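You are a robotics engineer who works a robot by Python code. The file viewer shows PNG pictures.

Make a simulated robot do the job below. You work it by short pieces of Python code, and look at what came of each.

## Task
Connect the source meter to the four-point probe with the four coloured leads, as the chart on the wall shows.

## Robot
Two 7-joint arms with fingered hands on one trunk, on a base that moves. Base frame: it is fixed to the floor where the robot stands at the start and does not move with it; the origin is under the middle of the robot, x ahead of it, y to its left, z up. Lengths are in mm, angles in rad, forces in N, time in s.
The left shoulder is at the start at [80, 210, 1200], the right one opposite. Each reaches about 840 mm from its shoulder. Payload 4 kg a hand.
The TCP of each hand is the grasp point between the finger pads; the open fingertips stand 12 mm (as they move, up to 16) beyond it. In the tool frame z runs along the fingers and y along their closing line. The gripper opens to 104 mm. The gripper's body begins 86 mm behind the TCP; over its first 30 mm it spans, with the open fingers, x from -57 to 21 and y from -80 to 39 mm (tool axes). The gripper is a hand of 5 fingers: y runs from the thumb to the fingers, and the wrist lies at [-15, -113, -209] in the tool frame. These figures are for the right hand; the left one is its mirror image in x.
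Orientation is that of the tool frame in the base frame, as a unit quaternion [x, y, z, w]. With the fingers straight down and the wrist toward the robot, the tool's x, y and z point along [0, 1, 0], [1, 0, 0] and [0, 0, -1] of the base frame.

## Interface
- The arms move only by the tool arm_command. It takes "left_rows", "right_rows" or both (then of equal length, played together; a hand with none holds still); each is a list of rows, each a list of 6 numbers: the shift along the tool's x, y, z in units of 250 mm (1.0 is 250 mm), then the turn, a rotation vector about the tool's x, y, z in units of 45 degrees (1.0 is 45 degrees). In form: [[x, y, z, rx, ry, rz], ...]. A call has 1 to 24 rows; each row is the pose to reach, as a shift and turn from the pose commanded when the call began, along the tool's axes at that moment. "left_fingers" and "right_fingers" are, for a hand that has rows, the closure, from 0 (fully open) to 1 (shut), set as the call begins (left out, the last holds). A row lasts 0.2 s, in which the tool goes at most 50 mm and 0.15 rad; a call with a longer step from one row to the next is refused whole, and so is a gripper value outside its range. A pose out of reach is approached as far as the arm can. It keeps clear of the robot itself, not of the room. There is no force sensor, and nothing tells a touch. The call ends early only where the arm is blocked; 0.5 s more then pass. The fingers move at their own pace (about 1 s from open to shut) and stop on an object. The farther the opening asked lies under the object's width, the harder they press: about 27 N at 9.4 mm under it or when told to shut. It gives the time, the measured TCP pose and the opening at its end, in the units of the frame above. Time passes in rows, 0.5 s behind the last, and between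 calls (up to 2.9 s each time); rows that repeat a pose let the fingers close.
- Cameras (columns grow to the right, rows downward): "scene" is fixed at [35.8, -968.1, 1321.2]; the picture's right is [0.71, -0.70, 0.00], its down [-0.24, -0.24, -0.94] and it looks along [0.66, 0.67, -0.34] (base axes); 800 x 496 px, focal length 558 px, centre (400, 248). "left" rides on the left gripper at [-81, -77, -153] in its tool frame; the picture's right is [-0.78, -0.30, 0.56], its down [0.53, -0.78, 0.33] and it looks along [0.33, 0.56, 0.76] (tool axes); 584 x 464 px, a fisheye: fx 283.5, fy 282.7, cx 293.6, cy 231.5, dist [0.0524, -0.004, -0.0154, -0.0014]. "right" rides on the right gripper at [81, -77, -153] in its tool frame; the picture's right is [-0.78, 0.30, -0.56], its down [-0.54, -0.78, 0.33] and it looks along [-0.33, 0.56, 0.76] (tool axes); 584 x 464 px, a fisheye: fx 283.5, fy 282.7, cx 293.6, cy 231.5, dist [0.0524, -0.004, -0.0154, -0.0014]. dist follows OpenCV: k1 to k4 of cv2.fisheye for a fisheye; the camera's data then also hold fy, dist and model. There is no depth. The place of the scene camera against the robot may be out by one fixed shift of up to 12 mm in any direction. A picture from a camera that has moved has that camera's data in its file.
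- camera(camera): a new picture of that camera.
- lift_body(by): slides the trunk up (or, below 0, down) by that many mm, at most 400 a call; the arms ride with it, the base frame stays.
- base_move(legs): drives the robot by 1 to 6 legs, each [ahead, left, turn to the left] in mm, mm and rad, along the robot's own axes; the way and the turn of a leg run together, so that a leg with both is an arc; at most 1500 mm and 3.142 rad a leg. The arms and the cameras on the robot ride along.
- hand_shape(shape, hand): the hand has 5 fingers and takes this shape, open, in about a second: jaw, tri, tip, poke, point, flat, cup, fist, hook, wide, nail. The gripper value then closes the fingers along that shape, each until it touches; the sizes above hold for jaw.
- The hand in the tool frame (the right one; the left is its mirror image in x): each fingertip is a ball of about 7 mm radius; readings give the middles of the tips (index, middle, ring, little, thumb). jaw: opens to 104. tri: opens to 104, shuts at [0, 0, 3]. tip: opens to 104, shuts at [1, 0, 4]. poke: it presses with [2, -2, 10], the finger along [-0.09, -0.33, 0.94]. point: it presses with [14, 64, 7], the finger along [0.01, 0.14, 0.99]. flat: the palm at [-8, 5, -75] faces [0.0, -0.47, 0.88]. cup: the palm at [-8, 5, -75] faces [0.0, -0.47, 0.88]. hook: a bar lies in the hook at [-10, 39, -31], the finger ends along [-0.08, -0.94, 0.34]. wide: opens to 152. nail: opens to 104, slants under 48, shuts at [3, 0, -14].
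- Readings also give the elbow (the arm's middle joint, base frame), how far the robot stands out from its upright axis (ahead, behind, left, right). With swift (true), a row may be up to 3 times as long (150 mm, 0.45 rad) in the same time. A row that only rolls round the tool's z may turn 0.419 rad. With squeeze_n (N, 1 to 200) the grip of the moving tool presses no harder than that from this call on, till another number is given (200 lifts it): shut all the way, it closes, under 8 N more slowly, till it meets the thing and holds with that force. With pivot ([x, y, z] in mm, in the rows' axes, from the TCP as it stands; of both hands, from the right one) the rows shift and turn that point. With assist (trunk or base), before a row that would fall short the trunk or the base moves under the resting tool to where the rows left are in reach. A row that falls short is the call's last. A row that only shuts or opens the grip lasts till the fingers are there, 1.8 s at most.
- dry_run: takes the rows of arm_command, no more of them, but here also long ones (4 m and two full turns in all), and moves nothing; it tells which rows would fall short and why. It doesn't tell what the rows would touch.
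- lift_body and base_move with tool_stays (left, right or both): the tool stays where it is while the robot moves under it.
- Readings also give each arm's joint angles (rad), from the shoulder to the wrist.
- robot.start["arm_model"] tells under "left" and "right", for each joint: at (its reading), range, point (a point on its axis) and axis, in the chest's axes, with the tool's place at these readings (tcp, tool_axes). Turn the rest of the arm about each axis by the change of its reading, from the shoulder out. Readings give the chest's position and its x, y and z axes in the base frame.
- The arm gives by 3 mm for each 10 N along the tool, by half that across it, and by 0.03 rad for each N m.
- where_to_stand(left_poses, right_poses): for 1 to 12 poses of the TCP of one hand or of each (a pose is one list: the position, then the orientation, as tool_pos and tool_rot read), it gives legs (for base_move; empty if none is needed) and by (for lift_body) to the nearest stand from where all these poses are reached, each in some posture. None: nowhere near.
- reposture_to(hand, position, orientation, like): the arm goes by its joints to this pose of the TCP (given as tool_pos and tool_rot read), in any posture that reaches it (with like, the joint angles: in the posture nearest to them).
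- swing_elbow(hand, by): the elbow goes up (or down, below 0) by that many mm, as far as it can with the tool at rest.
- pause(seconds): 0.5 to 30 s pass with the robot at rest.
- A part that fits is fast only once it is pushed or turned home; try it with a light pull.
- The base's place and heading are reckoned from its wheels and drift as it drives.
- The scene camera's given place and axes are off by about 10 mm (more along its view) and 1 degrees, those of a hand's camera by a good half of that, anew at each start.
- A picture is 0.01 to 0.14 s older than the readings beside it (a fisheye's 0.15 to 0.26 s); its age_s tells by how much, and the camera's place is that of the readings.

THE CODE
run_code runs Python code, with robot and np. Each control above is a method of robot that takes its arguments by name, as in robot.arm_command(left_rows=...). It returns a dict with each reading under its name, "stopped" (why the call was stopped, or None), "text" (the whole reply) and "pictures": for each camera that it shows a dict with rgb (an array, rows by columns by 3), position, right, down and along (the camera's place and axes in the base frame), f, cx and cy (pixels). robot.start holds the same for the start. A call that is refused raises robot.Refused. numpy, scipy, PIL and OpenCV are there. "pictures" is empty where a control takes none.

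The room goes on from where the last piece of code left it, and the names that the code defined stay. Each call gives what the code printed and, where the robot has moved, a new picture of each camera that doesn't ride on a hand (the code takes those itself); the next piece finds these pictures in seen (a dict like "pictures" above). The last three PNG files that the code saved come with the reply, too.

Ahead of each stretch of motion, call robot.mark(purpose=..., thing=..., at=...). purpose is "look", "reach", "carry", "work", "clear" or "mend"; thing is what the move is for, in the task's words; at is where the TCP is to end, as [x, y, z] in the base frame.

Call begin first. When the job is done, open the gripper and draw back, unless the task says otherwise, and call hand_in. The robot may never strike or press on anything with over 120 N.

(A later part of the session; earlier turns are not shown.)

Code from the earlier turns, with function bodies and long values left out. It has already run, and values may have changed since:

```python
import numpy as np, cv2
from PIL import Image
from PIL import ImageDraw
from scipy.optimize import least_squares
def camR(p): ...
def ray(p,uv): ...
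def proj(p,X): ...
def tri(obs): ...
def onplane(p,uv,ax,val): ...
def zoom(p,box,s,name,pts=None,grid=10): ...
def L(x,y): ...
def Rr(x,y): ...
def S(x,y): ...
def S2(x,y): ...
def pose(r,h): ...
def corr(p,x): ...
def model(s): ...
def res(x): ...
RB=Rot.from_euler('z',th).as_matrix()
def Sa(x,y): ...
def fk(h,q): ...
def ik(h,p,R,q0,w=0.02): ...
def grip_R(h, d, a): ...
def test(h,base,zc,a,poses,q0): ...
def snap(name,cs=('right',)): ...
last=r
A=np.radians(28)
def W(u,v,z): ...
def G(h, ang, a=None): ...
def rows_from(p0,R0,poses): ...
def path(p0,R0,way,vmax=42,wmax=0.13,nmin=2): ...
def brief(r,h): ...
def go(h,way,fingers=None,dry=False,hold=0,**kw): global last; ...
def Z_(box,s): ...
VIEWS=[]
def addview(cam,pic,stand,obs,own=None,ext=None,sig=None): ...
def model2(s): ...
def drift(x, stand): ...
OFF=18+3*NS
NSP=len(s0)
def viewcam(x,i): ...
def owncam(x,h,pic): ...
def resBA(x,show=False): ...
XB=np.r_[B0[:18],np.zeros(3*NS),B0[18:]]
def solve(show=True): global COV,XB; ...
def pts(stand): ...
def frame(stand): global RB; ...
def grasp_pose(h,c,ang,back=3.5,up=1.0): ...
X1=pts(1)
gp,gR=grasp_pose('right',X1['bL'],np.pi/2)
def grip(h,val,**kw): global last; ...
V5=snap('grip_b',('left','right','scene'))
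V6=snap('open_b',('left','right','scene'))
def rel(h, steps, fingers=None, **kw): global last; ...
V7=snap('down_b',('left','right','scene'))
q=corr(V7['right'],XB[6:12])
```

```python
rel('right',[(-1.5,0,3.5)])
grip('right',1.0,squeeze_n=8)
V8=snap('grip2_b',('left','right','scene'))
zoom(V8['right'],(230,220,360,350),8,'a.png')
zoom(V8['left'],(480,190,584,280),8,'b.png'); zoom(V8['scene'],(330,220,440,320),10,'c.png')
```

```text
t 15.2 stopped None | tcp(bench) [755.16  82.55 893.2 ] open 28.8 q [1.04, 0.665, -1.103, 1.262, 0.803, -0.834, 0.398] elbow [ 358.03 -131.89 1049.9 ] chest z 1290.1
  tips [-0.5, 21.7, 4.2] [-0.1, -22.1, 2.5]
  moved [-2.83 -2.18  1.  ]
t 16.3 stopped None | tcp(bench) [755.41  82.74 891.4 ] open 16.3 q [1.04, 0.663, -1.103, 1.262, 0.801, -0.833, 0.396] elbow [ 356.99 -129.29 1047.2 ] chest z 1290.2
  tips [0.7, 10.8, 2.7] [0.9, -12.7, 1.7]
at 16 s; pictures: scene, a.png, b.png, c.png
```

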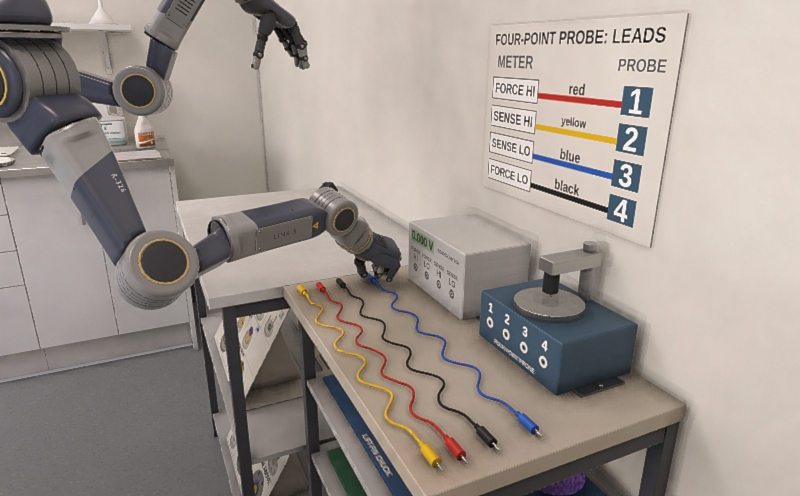

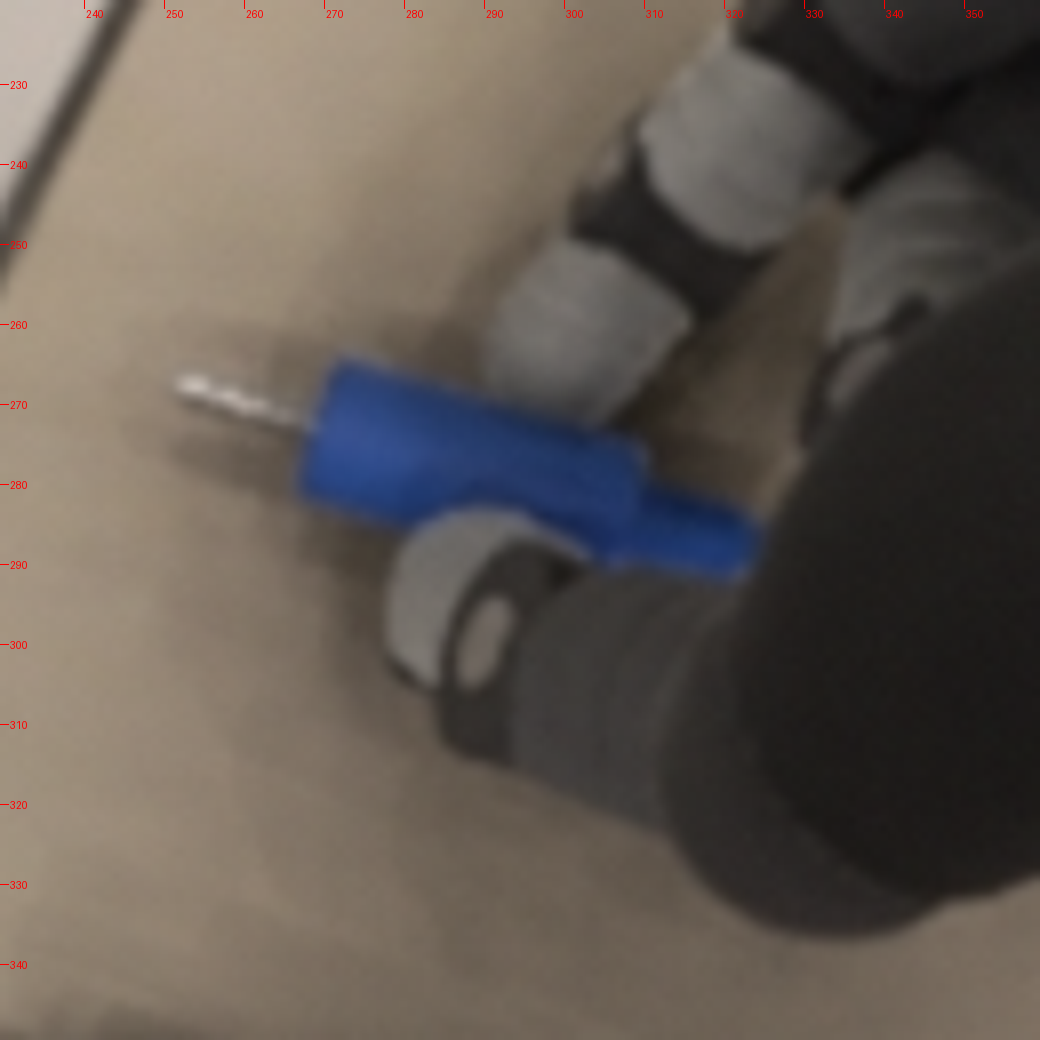

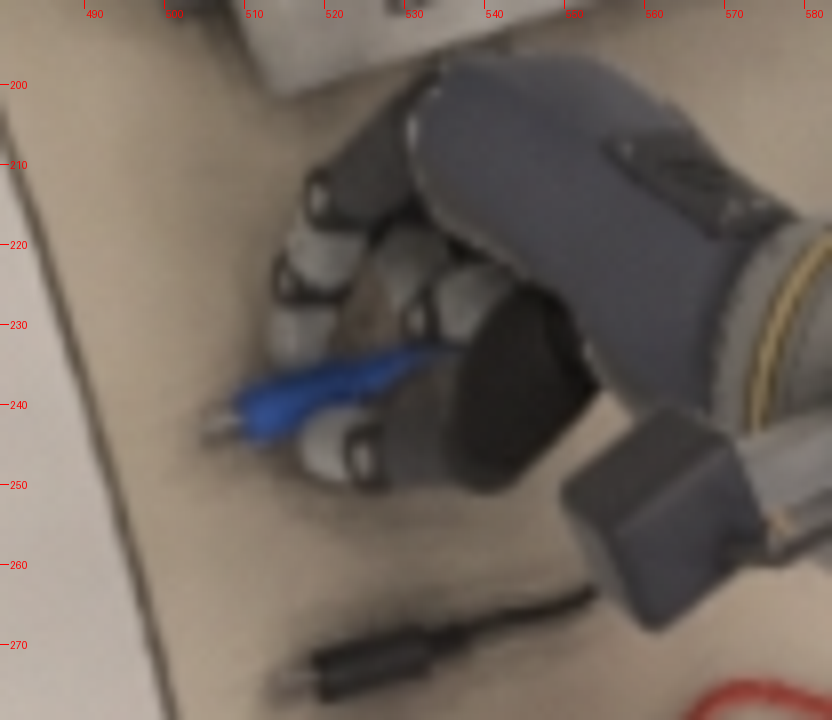

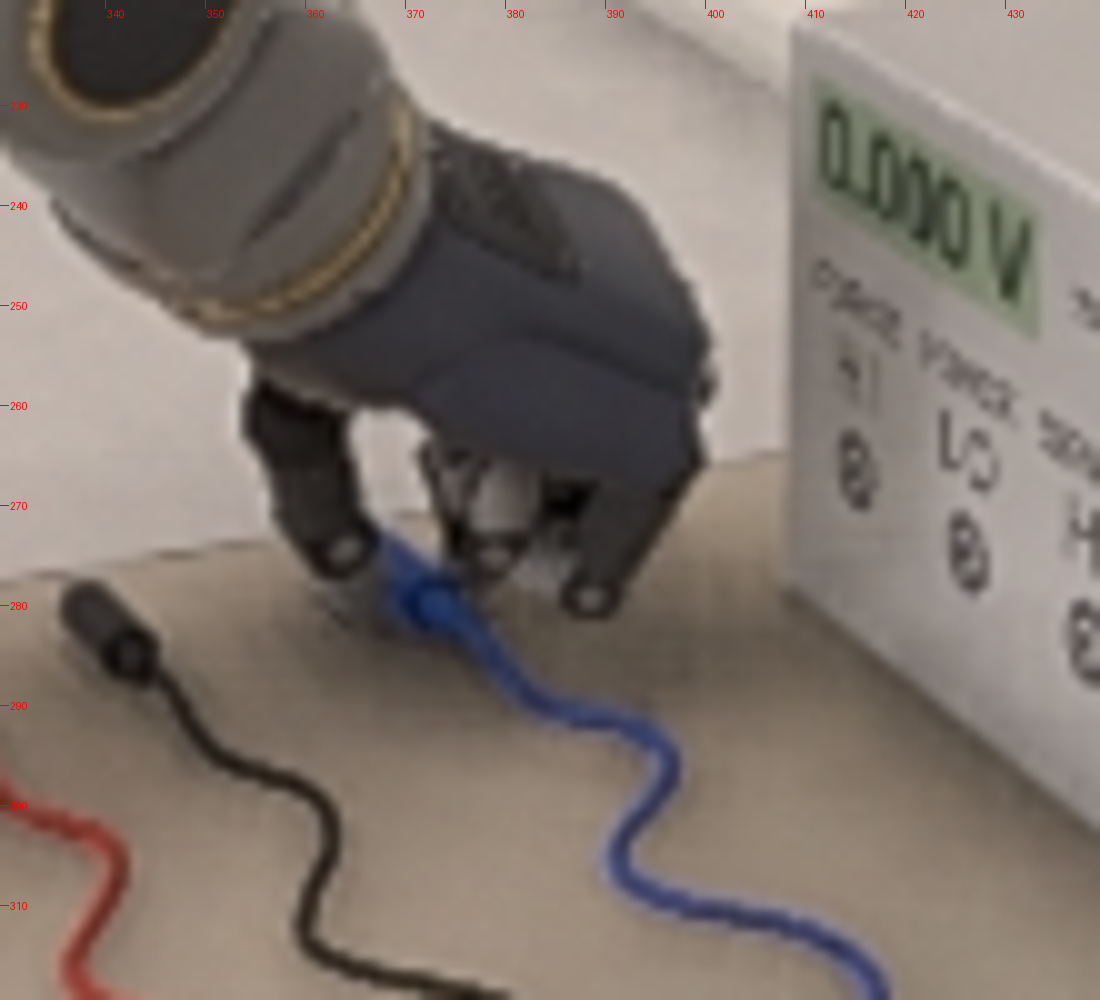

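```python
robot.mark(purpose='carry',thing='blue lead, meter end',at=list(X1['SL']-RB@[45,0,0]))
rel('right',[(0,0,6),(0,0,14),(0,0,22)])
V9=snap('lift_b',('left','right','scene'))
zoom(V9['right'],(230,220,360,350),8,'a.png')
zoom(V9['left'],(480,190,584,280),8,'b.png'); zoom(V9['scene'],(330,220,440,320),10,'c.png')
```

```text
t 17.3 stopped None | tcp(bench) [755.24  83.21 915.3 ] open 14.5 q [1.052, 0.696, -1.114, 1.319, 0.798, -0.885, 0.45] elbow [ 362.96 -132.88 1052.2 ] chest z 1289.6
  tips [0.7, 10.8, 2.7] [0.9, -12.7, 1.7]
  moved [-0.17  0.47 23.9 ]
at 17 s; pictures: scene, a.png, b.png, c.png
```

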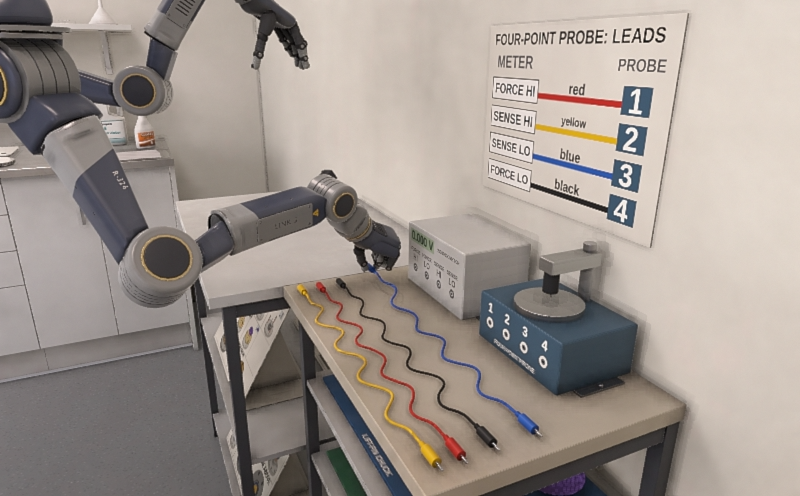

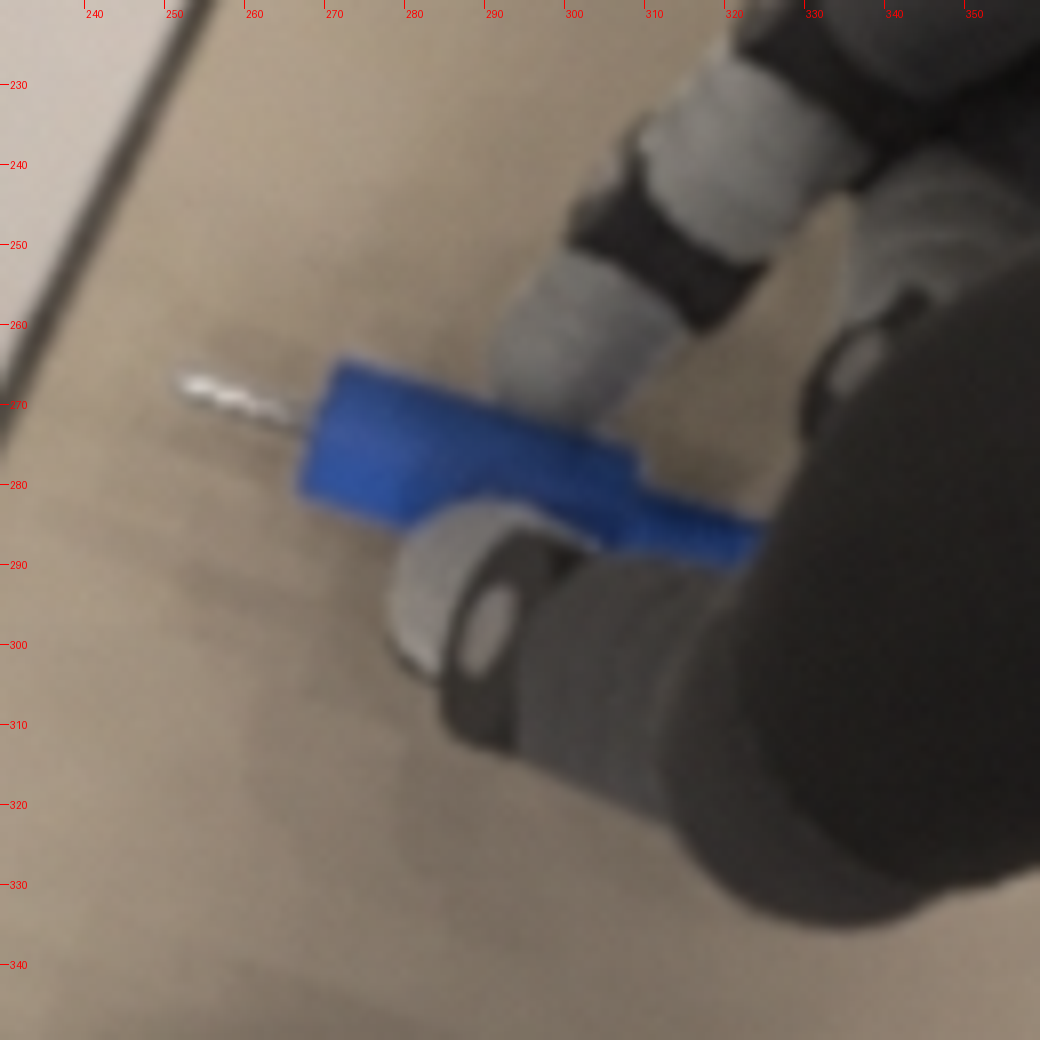

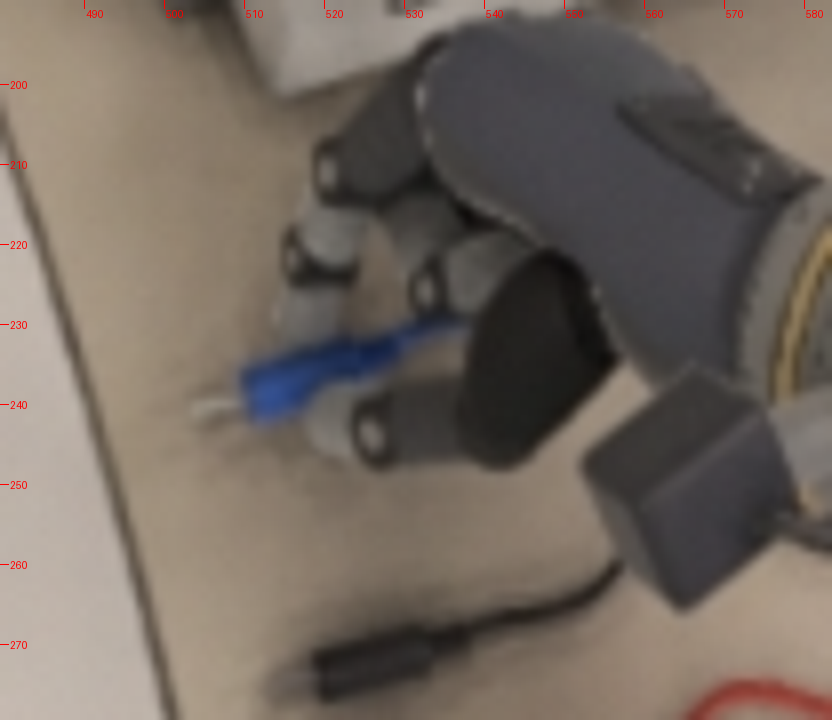

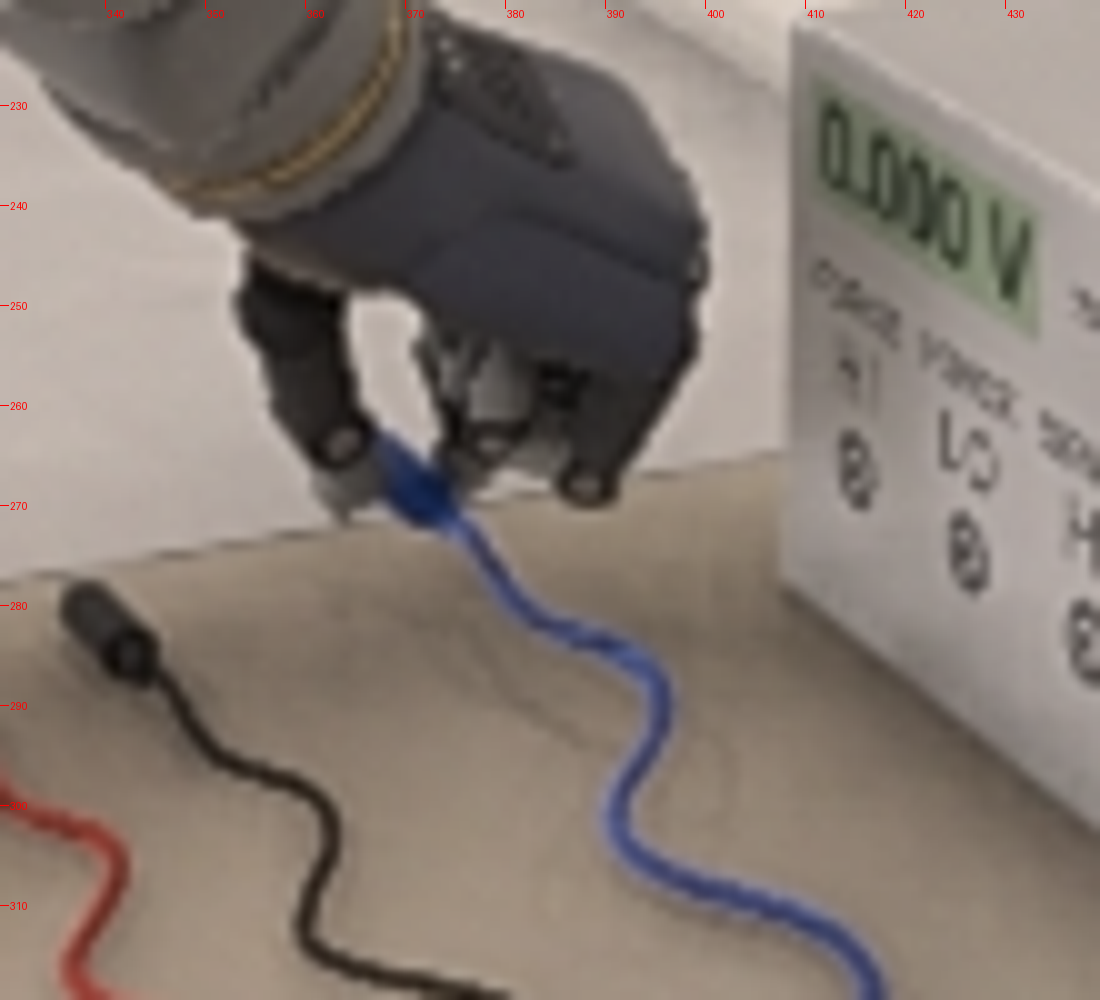

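```python
# plug in the hand, first guess: axis through the pinch, front face 17.5 mm ahead
def dtool(h): return np.array([np.cos(A)*(1 if h=='right' else -1),0,np.sin(A)])
tip_t=np.array([0.8,-0.9,2.8])+31.5*dtool('right')
R=G('right',0); tgt=X1['SL']-RB@[38,0,0]-R@tip_t; print(tgt@RB)
go('right',[(W(752,-10,935),G('right',np.pi/4)),(tgt,R)],vmax=30)
V10=snap('pre_b',('left','right','scene'))
q=corr(V10['right'],XB[6:12]); X0=pts(0); qs=corr(V10['scene'],XB[12:18])
zoom(V10['right'],(0,0,584,464),2,'b.png',grid=20)
zoom(V10['right'],(170,200,330,400),6,'a.png',proj(q,[X1[k] for k in ('SL','SH','FL')]))
zoom(V10['scene'],(380,240,480,330),12,'c.png',proj(qs,[X0[k] for k in ('SL','SH','FL')]))
```

```text
[ 760.82 -111.85  919.51]
t 20.8 stopped None | tcp(bench) [ 760.01 -111.4   916.  ] open 13.5 q [0.827, 0.599, -0.803, 1.288, -0.337, -1.484, 2.005] elbow [ 365.26  -90.73 1034.9 ] chest z 1290.3
  tips [0.7, 10.8, 2.7] [0.9, -12.7, 1.7]
  rows 14 err [-0.82  0.45 -3.51] [-0.1  -0.12 -0.25]
at 21 s; pictures: scene, b.png, a.png, c.png
```

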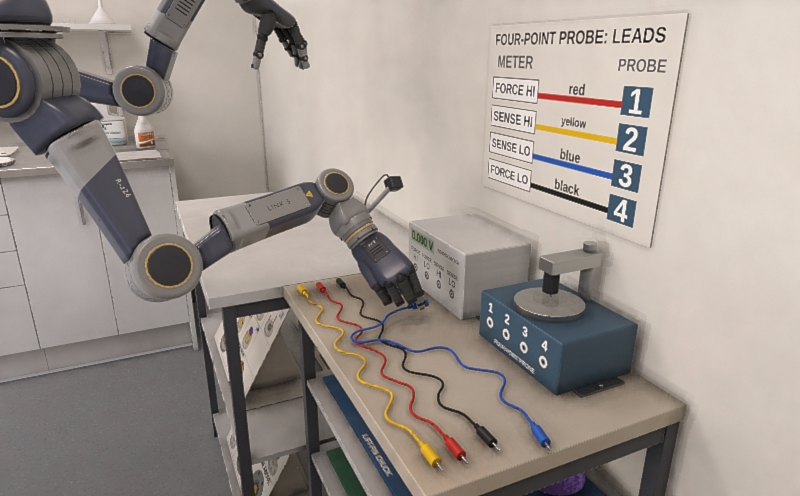

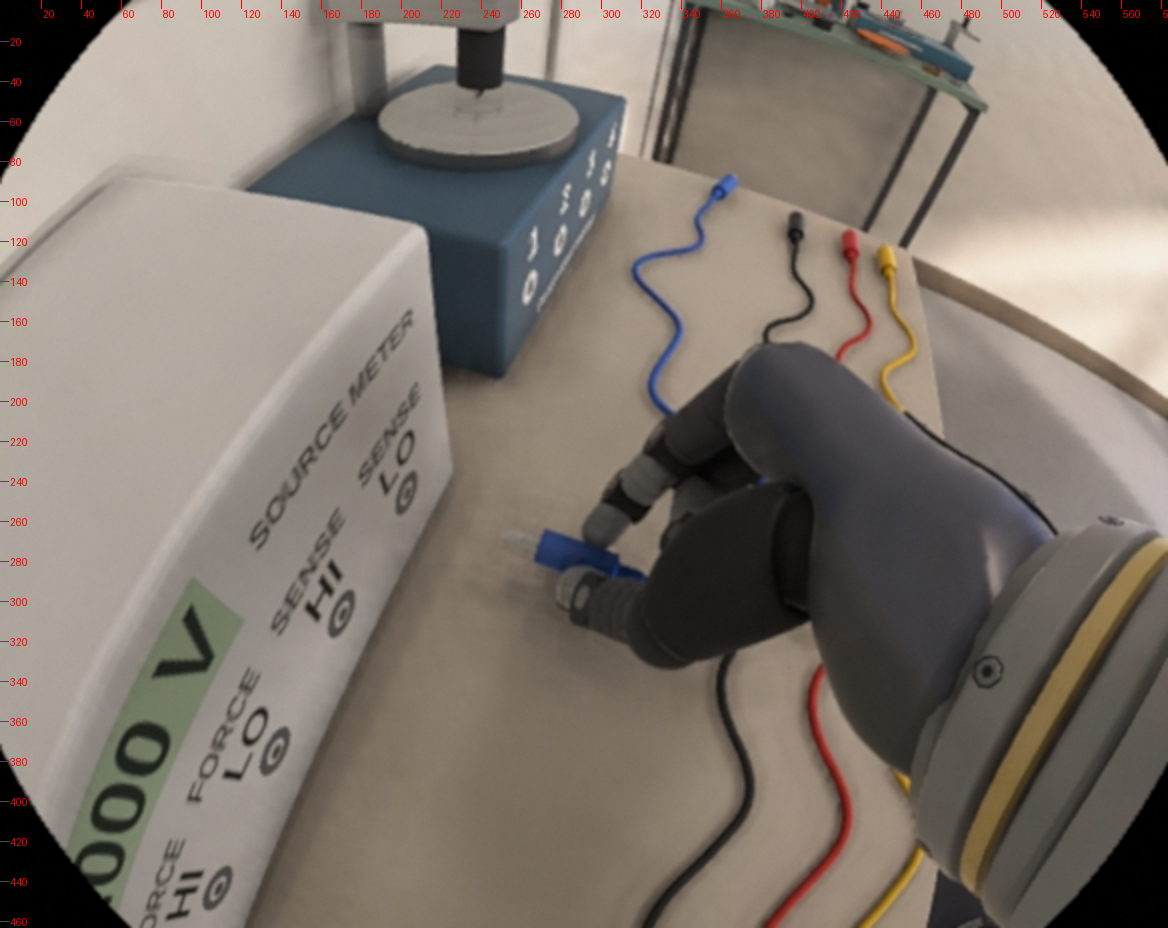

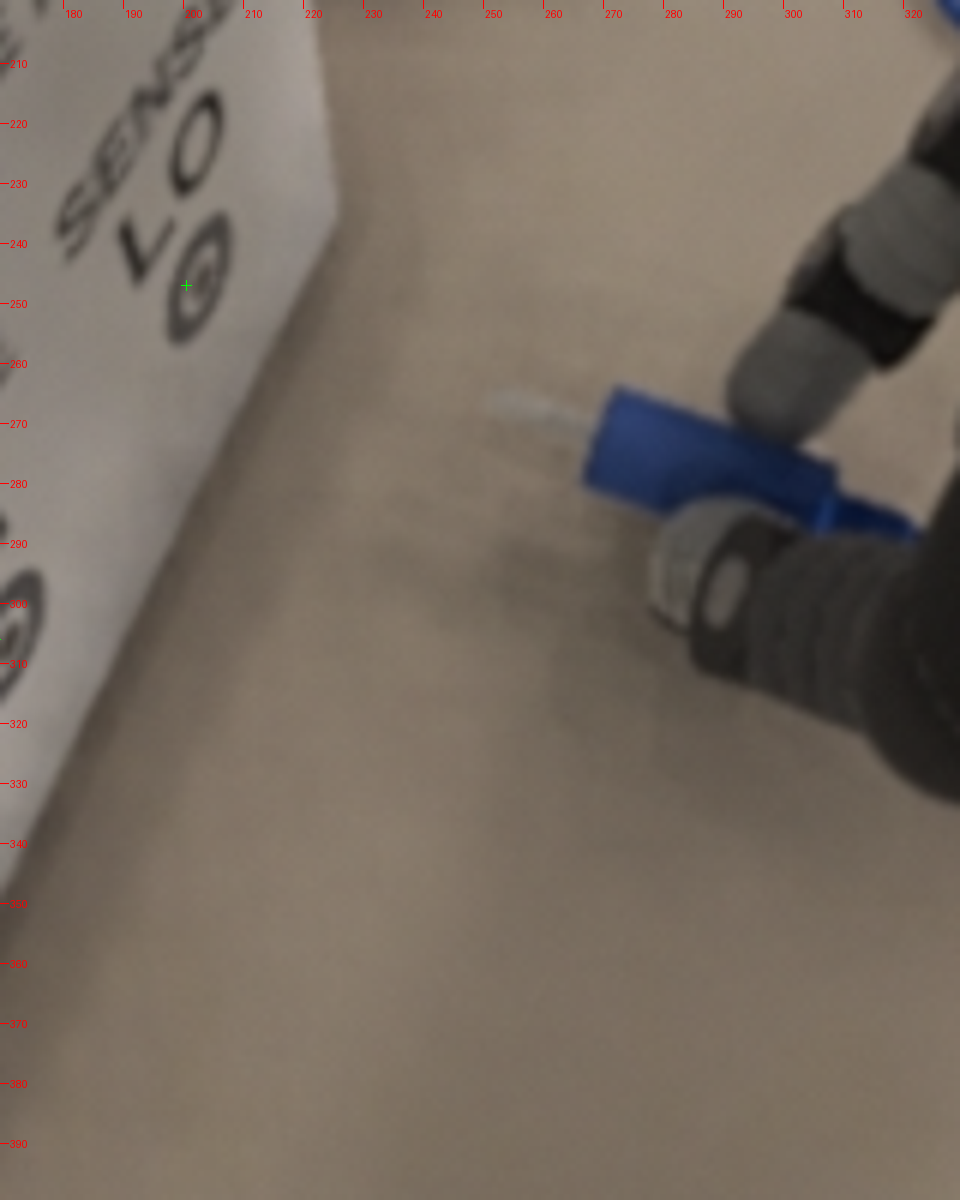

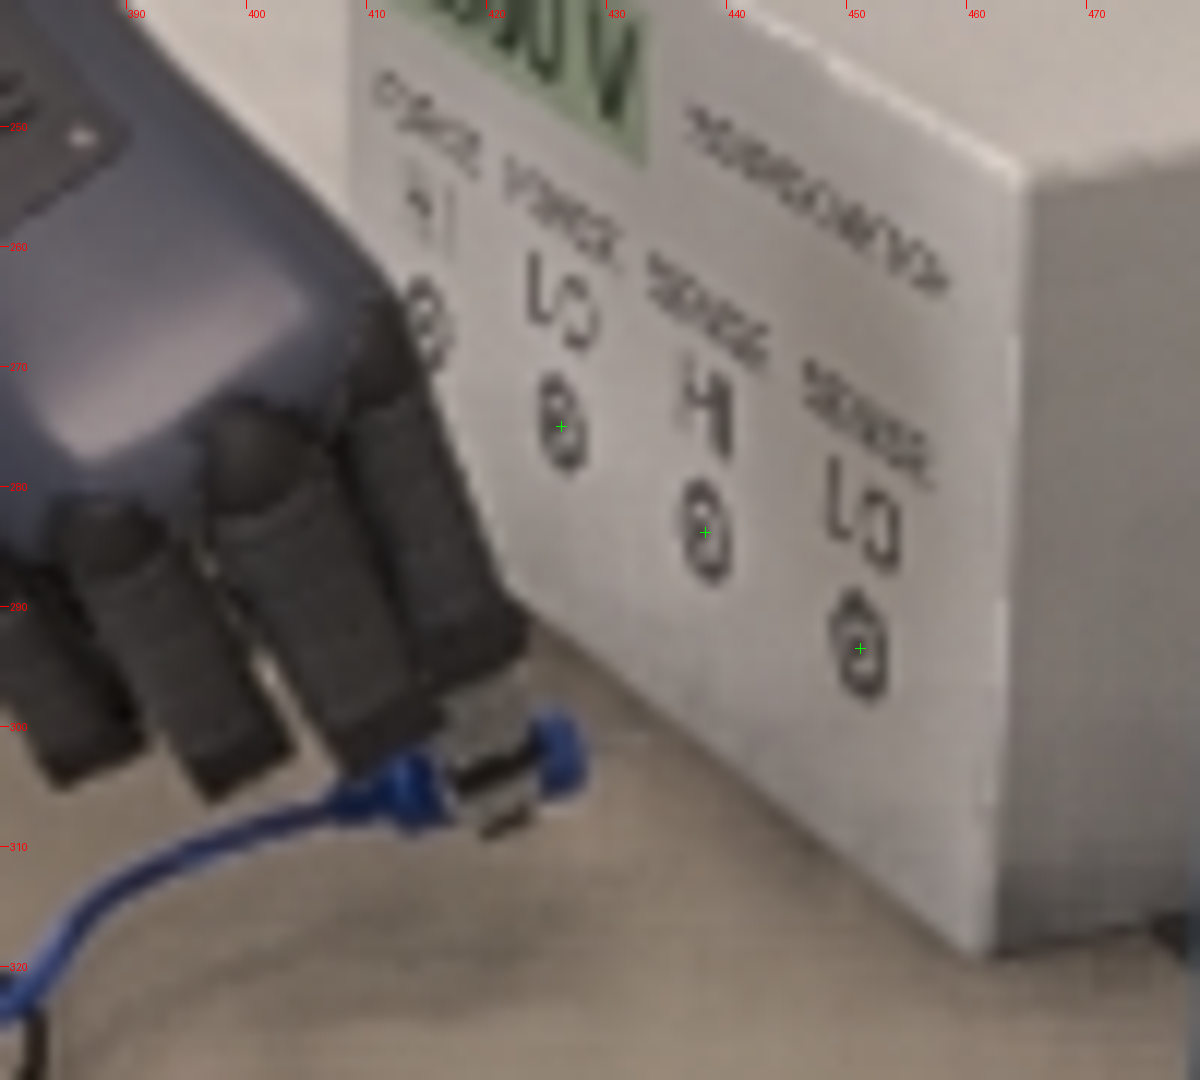

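```python
from scipy.ndimage import map_coordinates
def ringfit(p,uv0,cam,Xc,dark=True,rad=7.0):
    # centre of a socket ring: weighted centroid of the ring contrast in the rectified panel plane
    U=RB[:,0];V=RB[:,1]; g=np.arange(-13,13.01,.25); a,b=np.meshgrid(g,g)
    c=np.array(Xc,float)
    o,d=ray(cam,uv0); c=o+d*((c-o)@U)/(d@U)
    img=p['rgb'].astype(float).mean(2)
    for it in range(4):
        X=c+a[...,None]*V+b[...,None]*np.array([0,0,1.]); uv=proj(cam,X)
        I=map_coordinates(img,[uv[...,1],uv[...,0]],order=1); rr=np.hypot(a,b)
        bg=np.median(I[(rr>rad+2.5)&(rr<rad+4.5)&(b<5)]); w=np.clip((bg-I) if dark else (I-bg),0,None)*(rr<rad+2.2)
        w=np.clip(w-0.15*w.max(),0,0.5*w.max())
        c=c+(w*a).sum()/w.sum()*V+(w*b).sum()/w.sum()*np.array([0,0,1.])
    return proj(cam,c),I
q=corr(V10['right'],XB[6:12]); ob={}; ims=[]
for k in ('SL','SH','FL','FH','P1','P2','P3'):
    uv0=proj(q,X1[k])+[1.5,0]; uv,I=ringfit(V10['right'],uv0,q,X1[k],dark=k[0]!='P',rad=7.5); ob[k]=uv; ims.append(I[::-1,::-1]); print(k,uv,uv-proj(q,X1[k]))
Image.fromarray(np.hstack(ims).astype(np.uint8)).resize((105*7*2,210),Image.BICUBIC).save('b.png')
zoom(V10['right'],(90,70,320,464),3,'a.png',list(ob.values()))
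zoom(V10['left'],(500,120,584,280),8,'c.png')
```

```text
SL [202.91 246.17] [ 2.27 -0.86]
SH [170.71 306.31] [2.05 0.22]
FL [137.35 375.39] [1.66 2.1 ]
FH [108.66 443.83] [1.53 3.44]
P1 [264.34 142.77] [ 2.09 -2.13]
P2 [279.51 119.76] [ 1.97 -1.89]
P3 [292.05 100.72] [ 1.95 -2.36]
at 21 s; pictures: b.png, a.png, c.png
```

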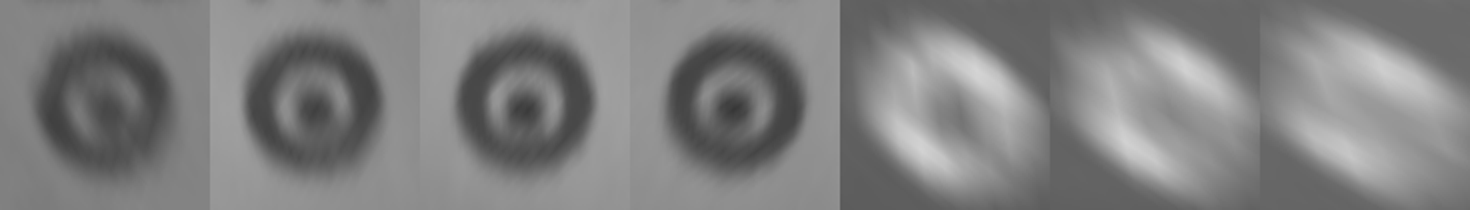

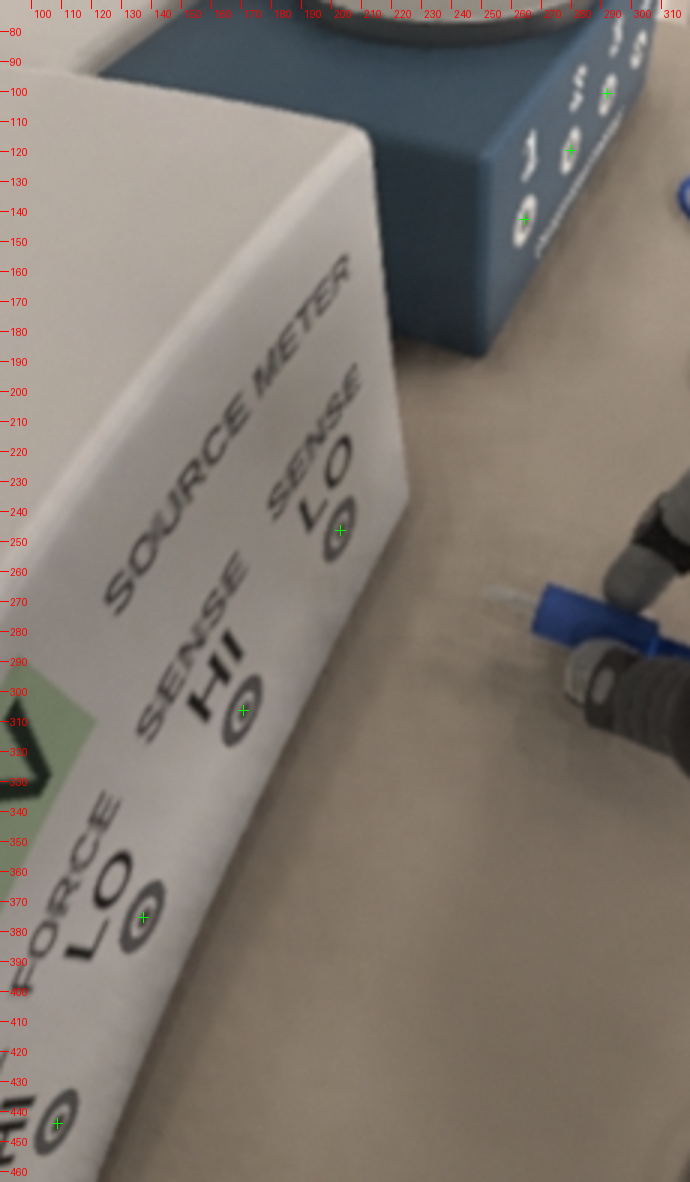

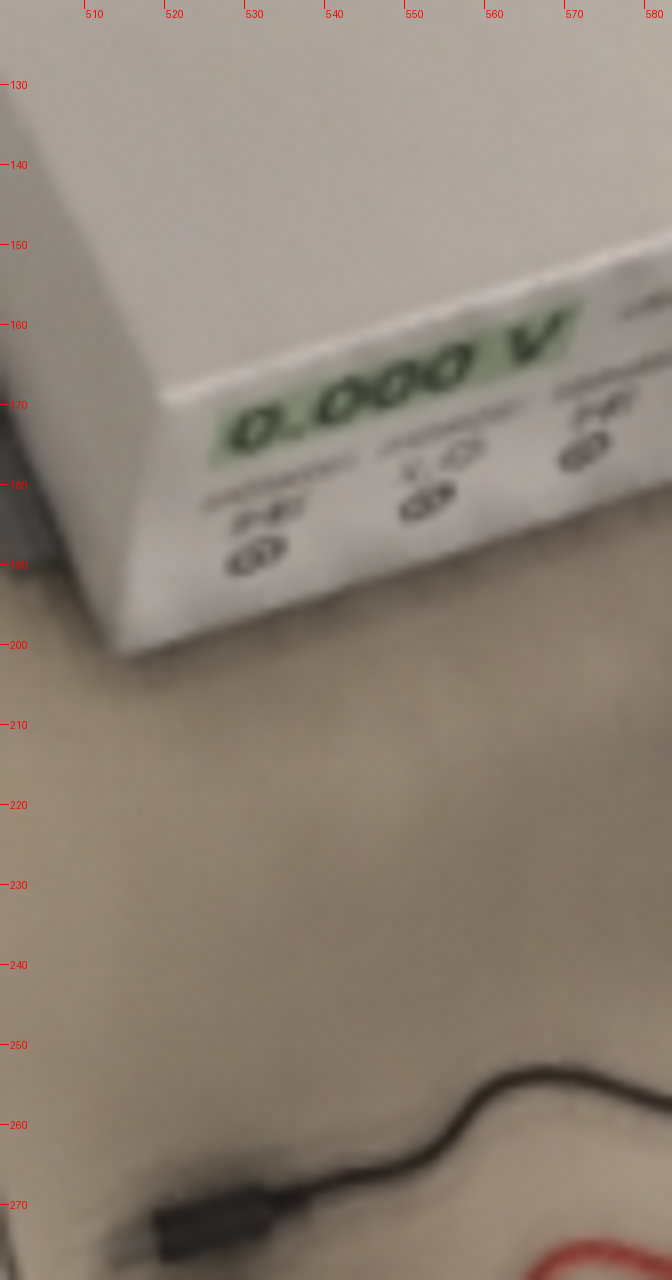

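```python
addview('right',V10['right'],1,{k:v for k,v in ob.items()},sig=0.25)
for k in ('P1','P2','P3'): VIEWS[-1]['obs'][k]=(ob[k],0.5)
solve(); frame(1); X1=pts(1); X0=pts(0)
print('view err',XB[OFF+NSP:].reshape(-1,6)*[1,1,1,57.3,57.3,57.3])
PR,PL=6.4,28.0
def scene_cam(pic,stand):
    q=corr(pic,XB[12:18]); Rz,t=drift(XB,stand); q['position']=Rz@q['position']+t
    for k in ('right','down','along'): q[k]=Rz@q[k]
    return q
def plug_axis(x):
    # x: front-face centre (bench u,v,z), yaw, pitch
    return RB@x[:3], RB@np.array([np.cos(x[4])*np.cos(x[3]),np.cos(x[4])*np.sin(x[3]),np.sin(x[4])])
def outline(cam,x,spec):
    # spec: list of ('a'|'b', s0, s1) side lines by distance behind the front face, ('f',) front arc, ('r',ph0,ph1) rear arc
    c,d=plug_axis(x); w=cam['position']-(c-d*PL/2); wp=w-(w@d)*d; D=np.linalg.norm(wp); e1=wp/D; e2=np.cross(d,e1); ph=np.arccos(PR/D)
    out=[]
    for s in spec:
        if s[0] in 'ab':
            sg=1 if s[0]=='a' else -1; n=np.cos(ph)*e1+sg*np.sin(ph)*e2
            for t in np.arange(s[1],s[2]+.01,1.0): out.append((c-d*t+PR*n,n))
        else:
            cc=c if s[0]=='f' else c-d*PL; dd=d if s[0]=='f' else -d
            near=(cam['position']-cc)@dd<0
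            for a in np.linspace(s[1] if len(s)>1 else -0.85,s[2] if len(s)>2 else 0.85,9):
                n=(1 if near else -1)*np.cos(a)*e1+np.sin(a)*e2; out.append((cc+PR*n,dd))
    Xs=np.array([o[0] for o in out]); uv=proj(cam,Xs); 
    N=[]
    for (X,n),u in zip(out,uv):
        tg=d if abs(n@d)<.5 else np.cross(d,X-c); t2=proj(cam,X+0.05*tg/np.linalg.norm(tg))-u; nn=np.array([t2[1],-t2[0]]); nn/=np.linalg.norm(nn)
        if nn@(proj(cam,X+0.05*n)-u)<0: nn=-nn
        N.append(nn)
    return uv,np.array(N)
def chan(p,col):
    I=p['rgb'].astype(float); r,g,b=I[...,0],I[...,1],I[...,2]
    return {'b':b-r,'r':r-g,'y':(r+g)/2-b,'k':-(r+g+b)/3}[col]
def edges(p,col,uv,N,span):
    C=chan(p,col); s=np.arange(-span,span+.01,.1); E=[]
    for u,n in zip(uv,N):
        pr=map_coordinates(C,[u[1]+s*n[1],u[0]+s*n[0]],order=1); g=np.clip(-np.gradient(pr),0,None)
        g=np.clip(g-0.3*g.max(),0,None); E.append(u+n*((g*s).sum()/max(g.sum(),1e-6)))
    return np.array(E)
def fitplug(views,col,x0,prior=None,it=5):
    x=np.array(x0,float)
    for i in range(it):
        Es=[edges(p,col,*outline(cam,x,spec),span=(span+1.5 if i==0 else span)) for p,cam,spec,sg,span in views]
        def r(y):
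            o=[]
            for (p,cam,spec,sg,span),E in zip(views,Es):
                uv,N=outline(cam,y,spec); o+=list(((uv-E)*N).sum(1)/sg)
            if prior: o+=list(prior(y))
            return np.array(o)
        f=least_squares(r,x,loss='soft_l1',x_scale=[1,1,1,.03,.03]); x=f.x
    sd=np.sqrt(np.diag(np.linalg.inv(f.jac.T@f.jac)))
    return x,sd,Es,f
def showfit(p,cam,x,E,s,name,half=(45,35)):
    c,d=plug_axis(x); u=proj(cam,c-5*d); box=(int(u[0])-half[0],int(u[1])-half[1],int(u[0])+half[0],int(u[1])+half[1])
    im=zoom(p,box,s,None); dr=ImageDraw.Draw(im); T=lambda uv:tuple((np.array(uv)-box[:2]+.5)*s)
    e1=np.cross(d,[0,0,1.]);e1/=np.linalg.norm(e1);e2=np.cross(d,e1); a=np.linspace(0,2*np.pi,30)[:,None]
    for t,rr in ((0,PR),(-PL,PR),(14,2),(-PL-9.5,3.3)): dr.line([T(v) for v in proj(cam,c+t*d+rr*(np.cos(a)*e1+np.sin(a)*e2))],fill=(0,255,0))
    dr.line([T(proj(cam,c+t*d)) for t in (-PL,0,14)],fill=(0,255,0))
    if E is not None:
        for e in E: X,Y=T(e); dr.ellipse([X-2,Y-2,X+2,Y+2],fill=(255,0,255))
    if name: im.save(name)
    return im
camH=viewcam(XB,len(VIEWS)-1); camS=scene_cam(V10['scene'],1)
p,R=pose(last,'right'); x0=np.r_[(p+R@(tip_t-14*dtool('right')))@RB,0,0]; print('guess',x0)
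showfit(V10['right'],camH,x0,None,10,'a.png'); showfit(V10['scene'],camS,x0,None,20,'b.png',(25,20))
for s in 'ab': print(s,outline(camH,x0,[(s,2,2)])[0],outline(camS,x0,[(s,2,2)])[0])
```

```text
0 left {'mBL': [0.8, 0.4], 'pTL': [1.4, 0.4]} rms 0.38
1 right {'yR': [1.0, 0.0], 'mTL': [-0.3, -0.8], 'mBR': [-0.5, 0.9], 'pBL': [-0.6, 1.5], 'pTL': [-2.3, 0.0], 'tFL': [-0.0, -1.2]} rms 0.58
   own [ 0.24 -1.55]
   own [-0.19 -0.75]
2 scene {'mTR': [-1.3, -0.2], 'mBR': [-1.2, 0.7], 'pTL': [-0.5, -1.2]} rms 0.42
   ext [-0.06  0.26]
   ext [1.18 0.58]
   ext [ 0.34 -0.22]
3 right {'pBL': [-0.4, 1.2]} rms 0.34
4 left {'mTL': [0.6, 1.0], 'tFL': [0.9, -0.4]} rms 0.41
5 right {} rms 0.15
   own [0.12 1.88]
   own [1.94 0.84]
6 right {} rms 0.16
7 left {} rms 0.15
   ext [0.3  0.17]
   ext [-0.3  -0.29]
8 right {} rms 0.16
cost 68.8817367837963 328
[[ 1.71  3.07  5.11  0.36  0.01  0.73]
 [-1.95  4.47 -4.52  0.47 -0.33  0.26]
 [ 1.86 -5.03  3.1   0.45  0.17 -0.15]]
sd [1.68 2.43 1.78 0.68 0.72 0.98 2.   1.25 1.95]
drift [-0.53  1.58 -0.11 -0.    0.    0.   -0.   -0.   -0.  ]
th -19.720052546717284 [ 831.66  919.21  883.55   32.14   48.07 -233.9    43.8     6.4   831.67  919.44] sd zt 0.9526168098867144
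view err [[-0.    0.04  0.12  0.   -0.01  0.03]
 [ 0.29 -0.04 -0.05  0.02  0.04 -0.03]
 [ 0.   -0.    0.   -0.    0.    0.  ]
 [-0.27 -0.3  -0.11  0.14 -0.11  0.01]
 [ 0.13  0.18 -0.08 -0.02  0.04  0.03]
 [ 0.11 -0.09  0.18  0.02  0.02  0.  ]
 [ 0.22  0.13 -0.96 -0.04  0.   -0.03]
 [-0.09 -0.16  0.05  0.04 -0.03 -0.03]
 [-0.65  0.21  0.8  -0.07 -0.01  0.07]]
guess [ 779.74 -109.17  913.94    0.      0.  ]
a [[276.49 265.75]] [[425.39 305.13]]
b [[270.5  283.29]] [[423.94 297.89]]
at 21 s; pictures: a.png, b.png
```

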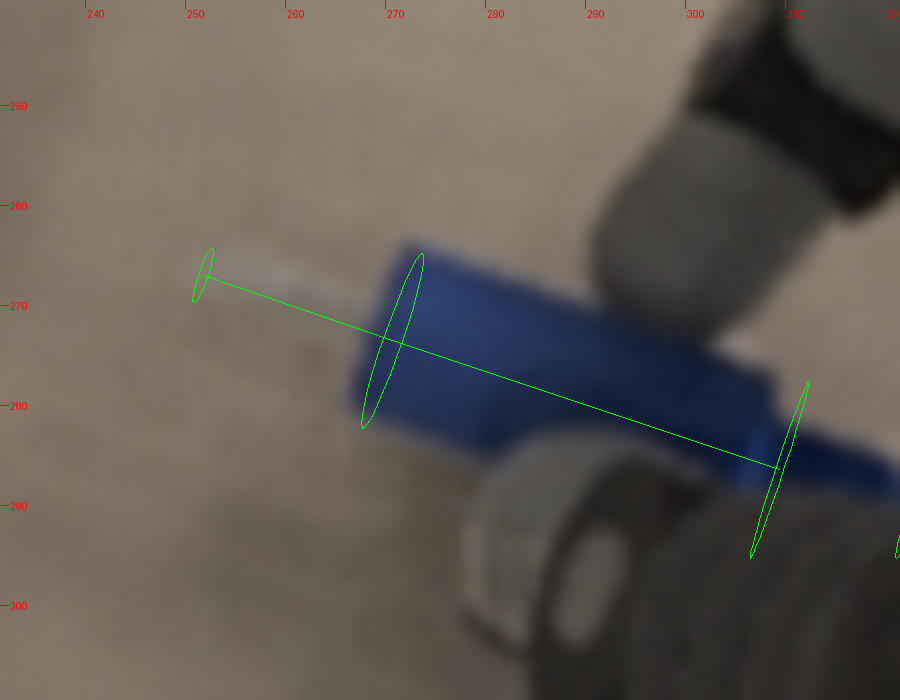

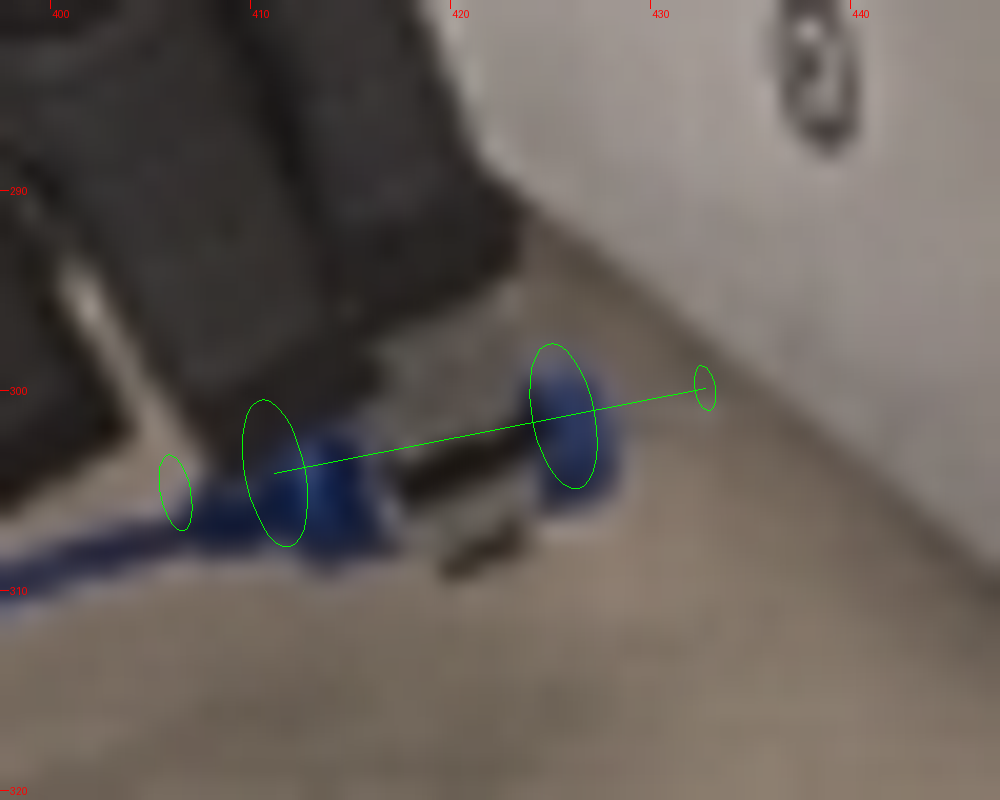

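```python
specH=[('a',1.5,12),('a',24.5,26.5),('b',1.5,7.5),('f',-1.0,1.0)]
specS=[('a',0.0,2),('a',21,26),('b',0,2),('f',-1.2,1.2)]
x,sd,Es,f=fitplug([(V10['right'],camH,specH,0.3,2.5),(V10['scene'],camS,specS,0.4,2.0)],'b',x0+[1,-1,-1.5,0,0])
def rep(x,sd,sock):
    c,d=plug_axis(x); tip=(c+14*d)@RB; print('front',x[:3],'yaw/pitch deg',np.degrees(x[3:]),'sd',sd[:3],np.degrees(sd[3:])); print('tip',tip,'socket',sock@RB,'socket-tip',sock@RB-tip)
    p,R=pose(last,HAND); print('in tool: axis point at pinch',R.T@(c-17.5*d-p),'dir',R.T@d)
HAND='right'; rep(x,sd,X1['SL']); print(f.fun.round(1))
showfit(V10['right'],camH,x,Es[0],10,'a.png'); showfit(V10['scene'],camS,x,Es[1],20,'b.png',(25,20))
```

```text
front [ 780.88 -110.55  912.7 ] yaw/pitch deg [-2.05  1.77] sd [0.1  0.16 0.29] [0.59 1.  ]
tip [ 794.87 -111.05  913.13] socket [ 830.9  -109.22  919.21] socket-tip [36.03  1.84  6.08]
in tool: axis point at pinch [ 1.01 -0.11  4.89] dir [0.9  0.03 0.44]
[ 1.1  0.7  0.9  0.7  0.4  0.4  0.3  0.1  0.5  0.5  0.4 -0.2 -0.1  0.7  0.6  0.7  1.1  1.1  1.5  1.6  1.6  0.9  0.3  0.3 -0.   0.2 -0.1 -0.7 -0.6 -0.1  1.
  0.7  0.5 -0.7 -0.5 -0.1  0.1  0.5  0.8  0.4  0.3 -0.1  0.4  0.1 -0.1 -0.4 -0.4 -0.3 -0.2 -0.   0.6]
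at 21 s; pictures: a.png, b.png
```

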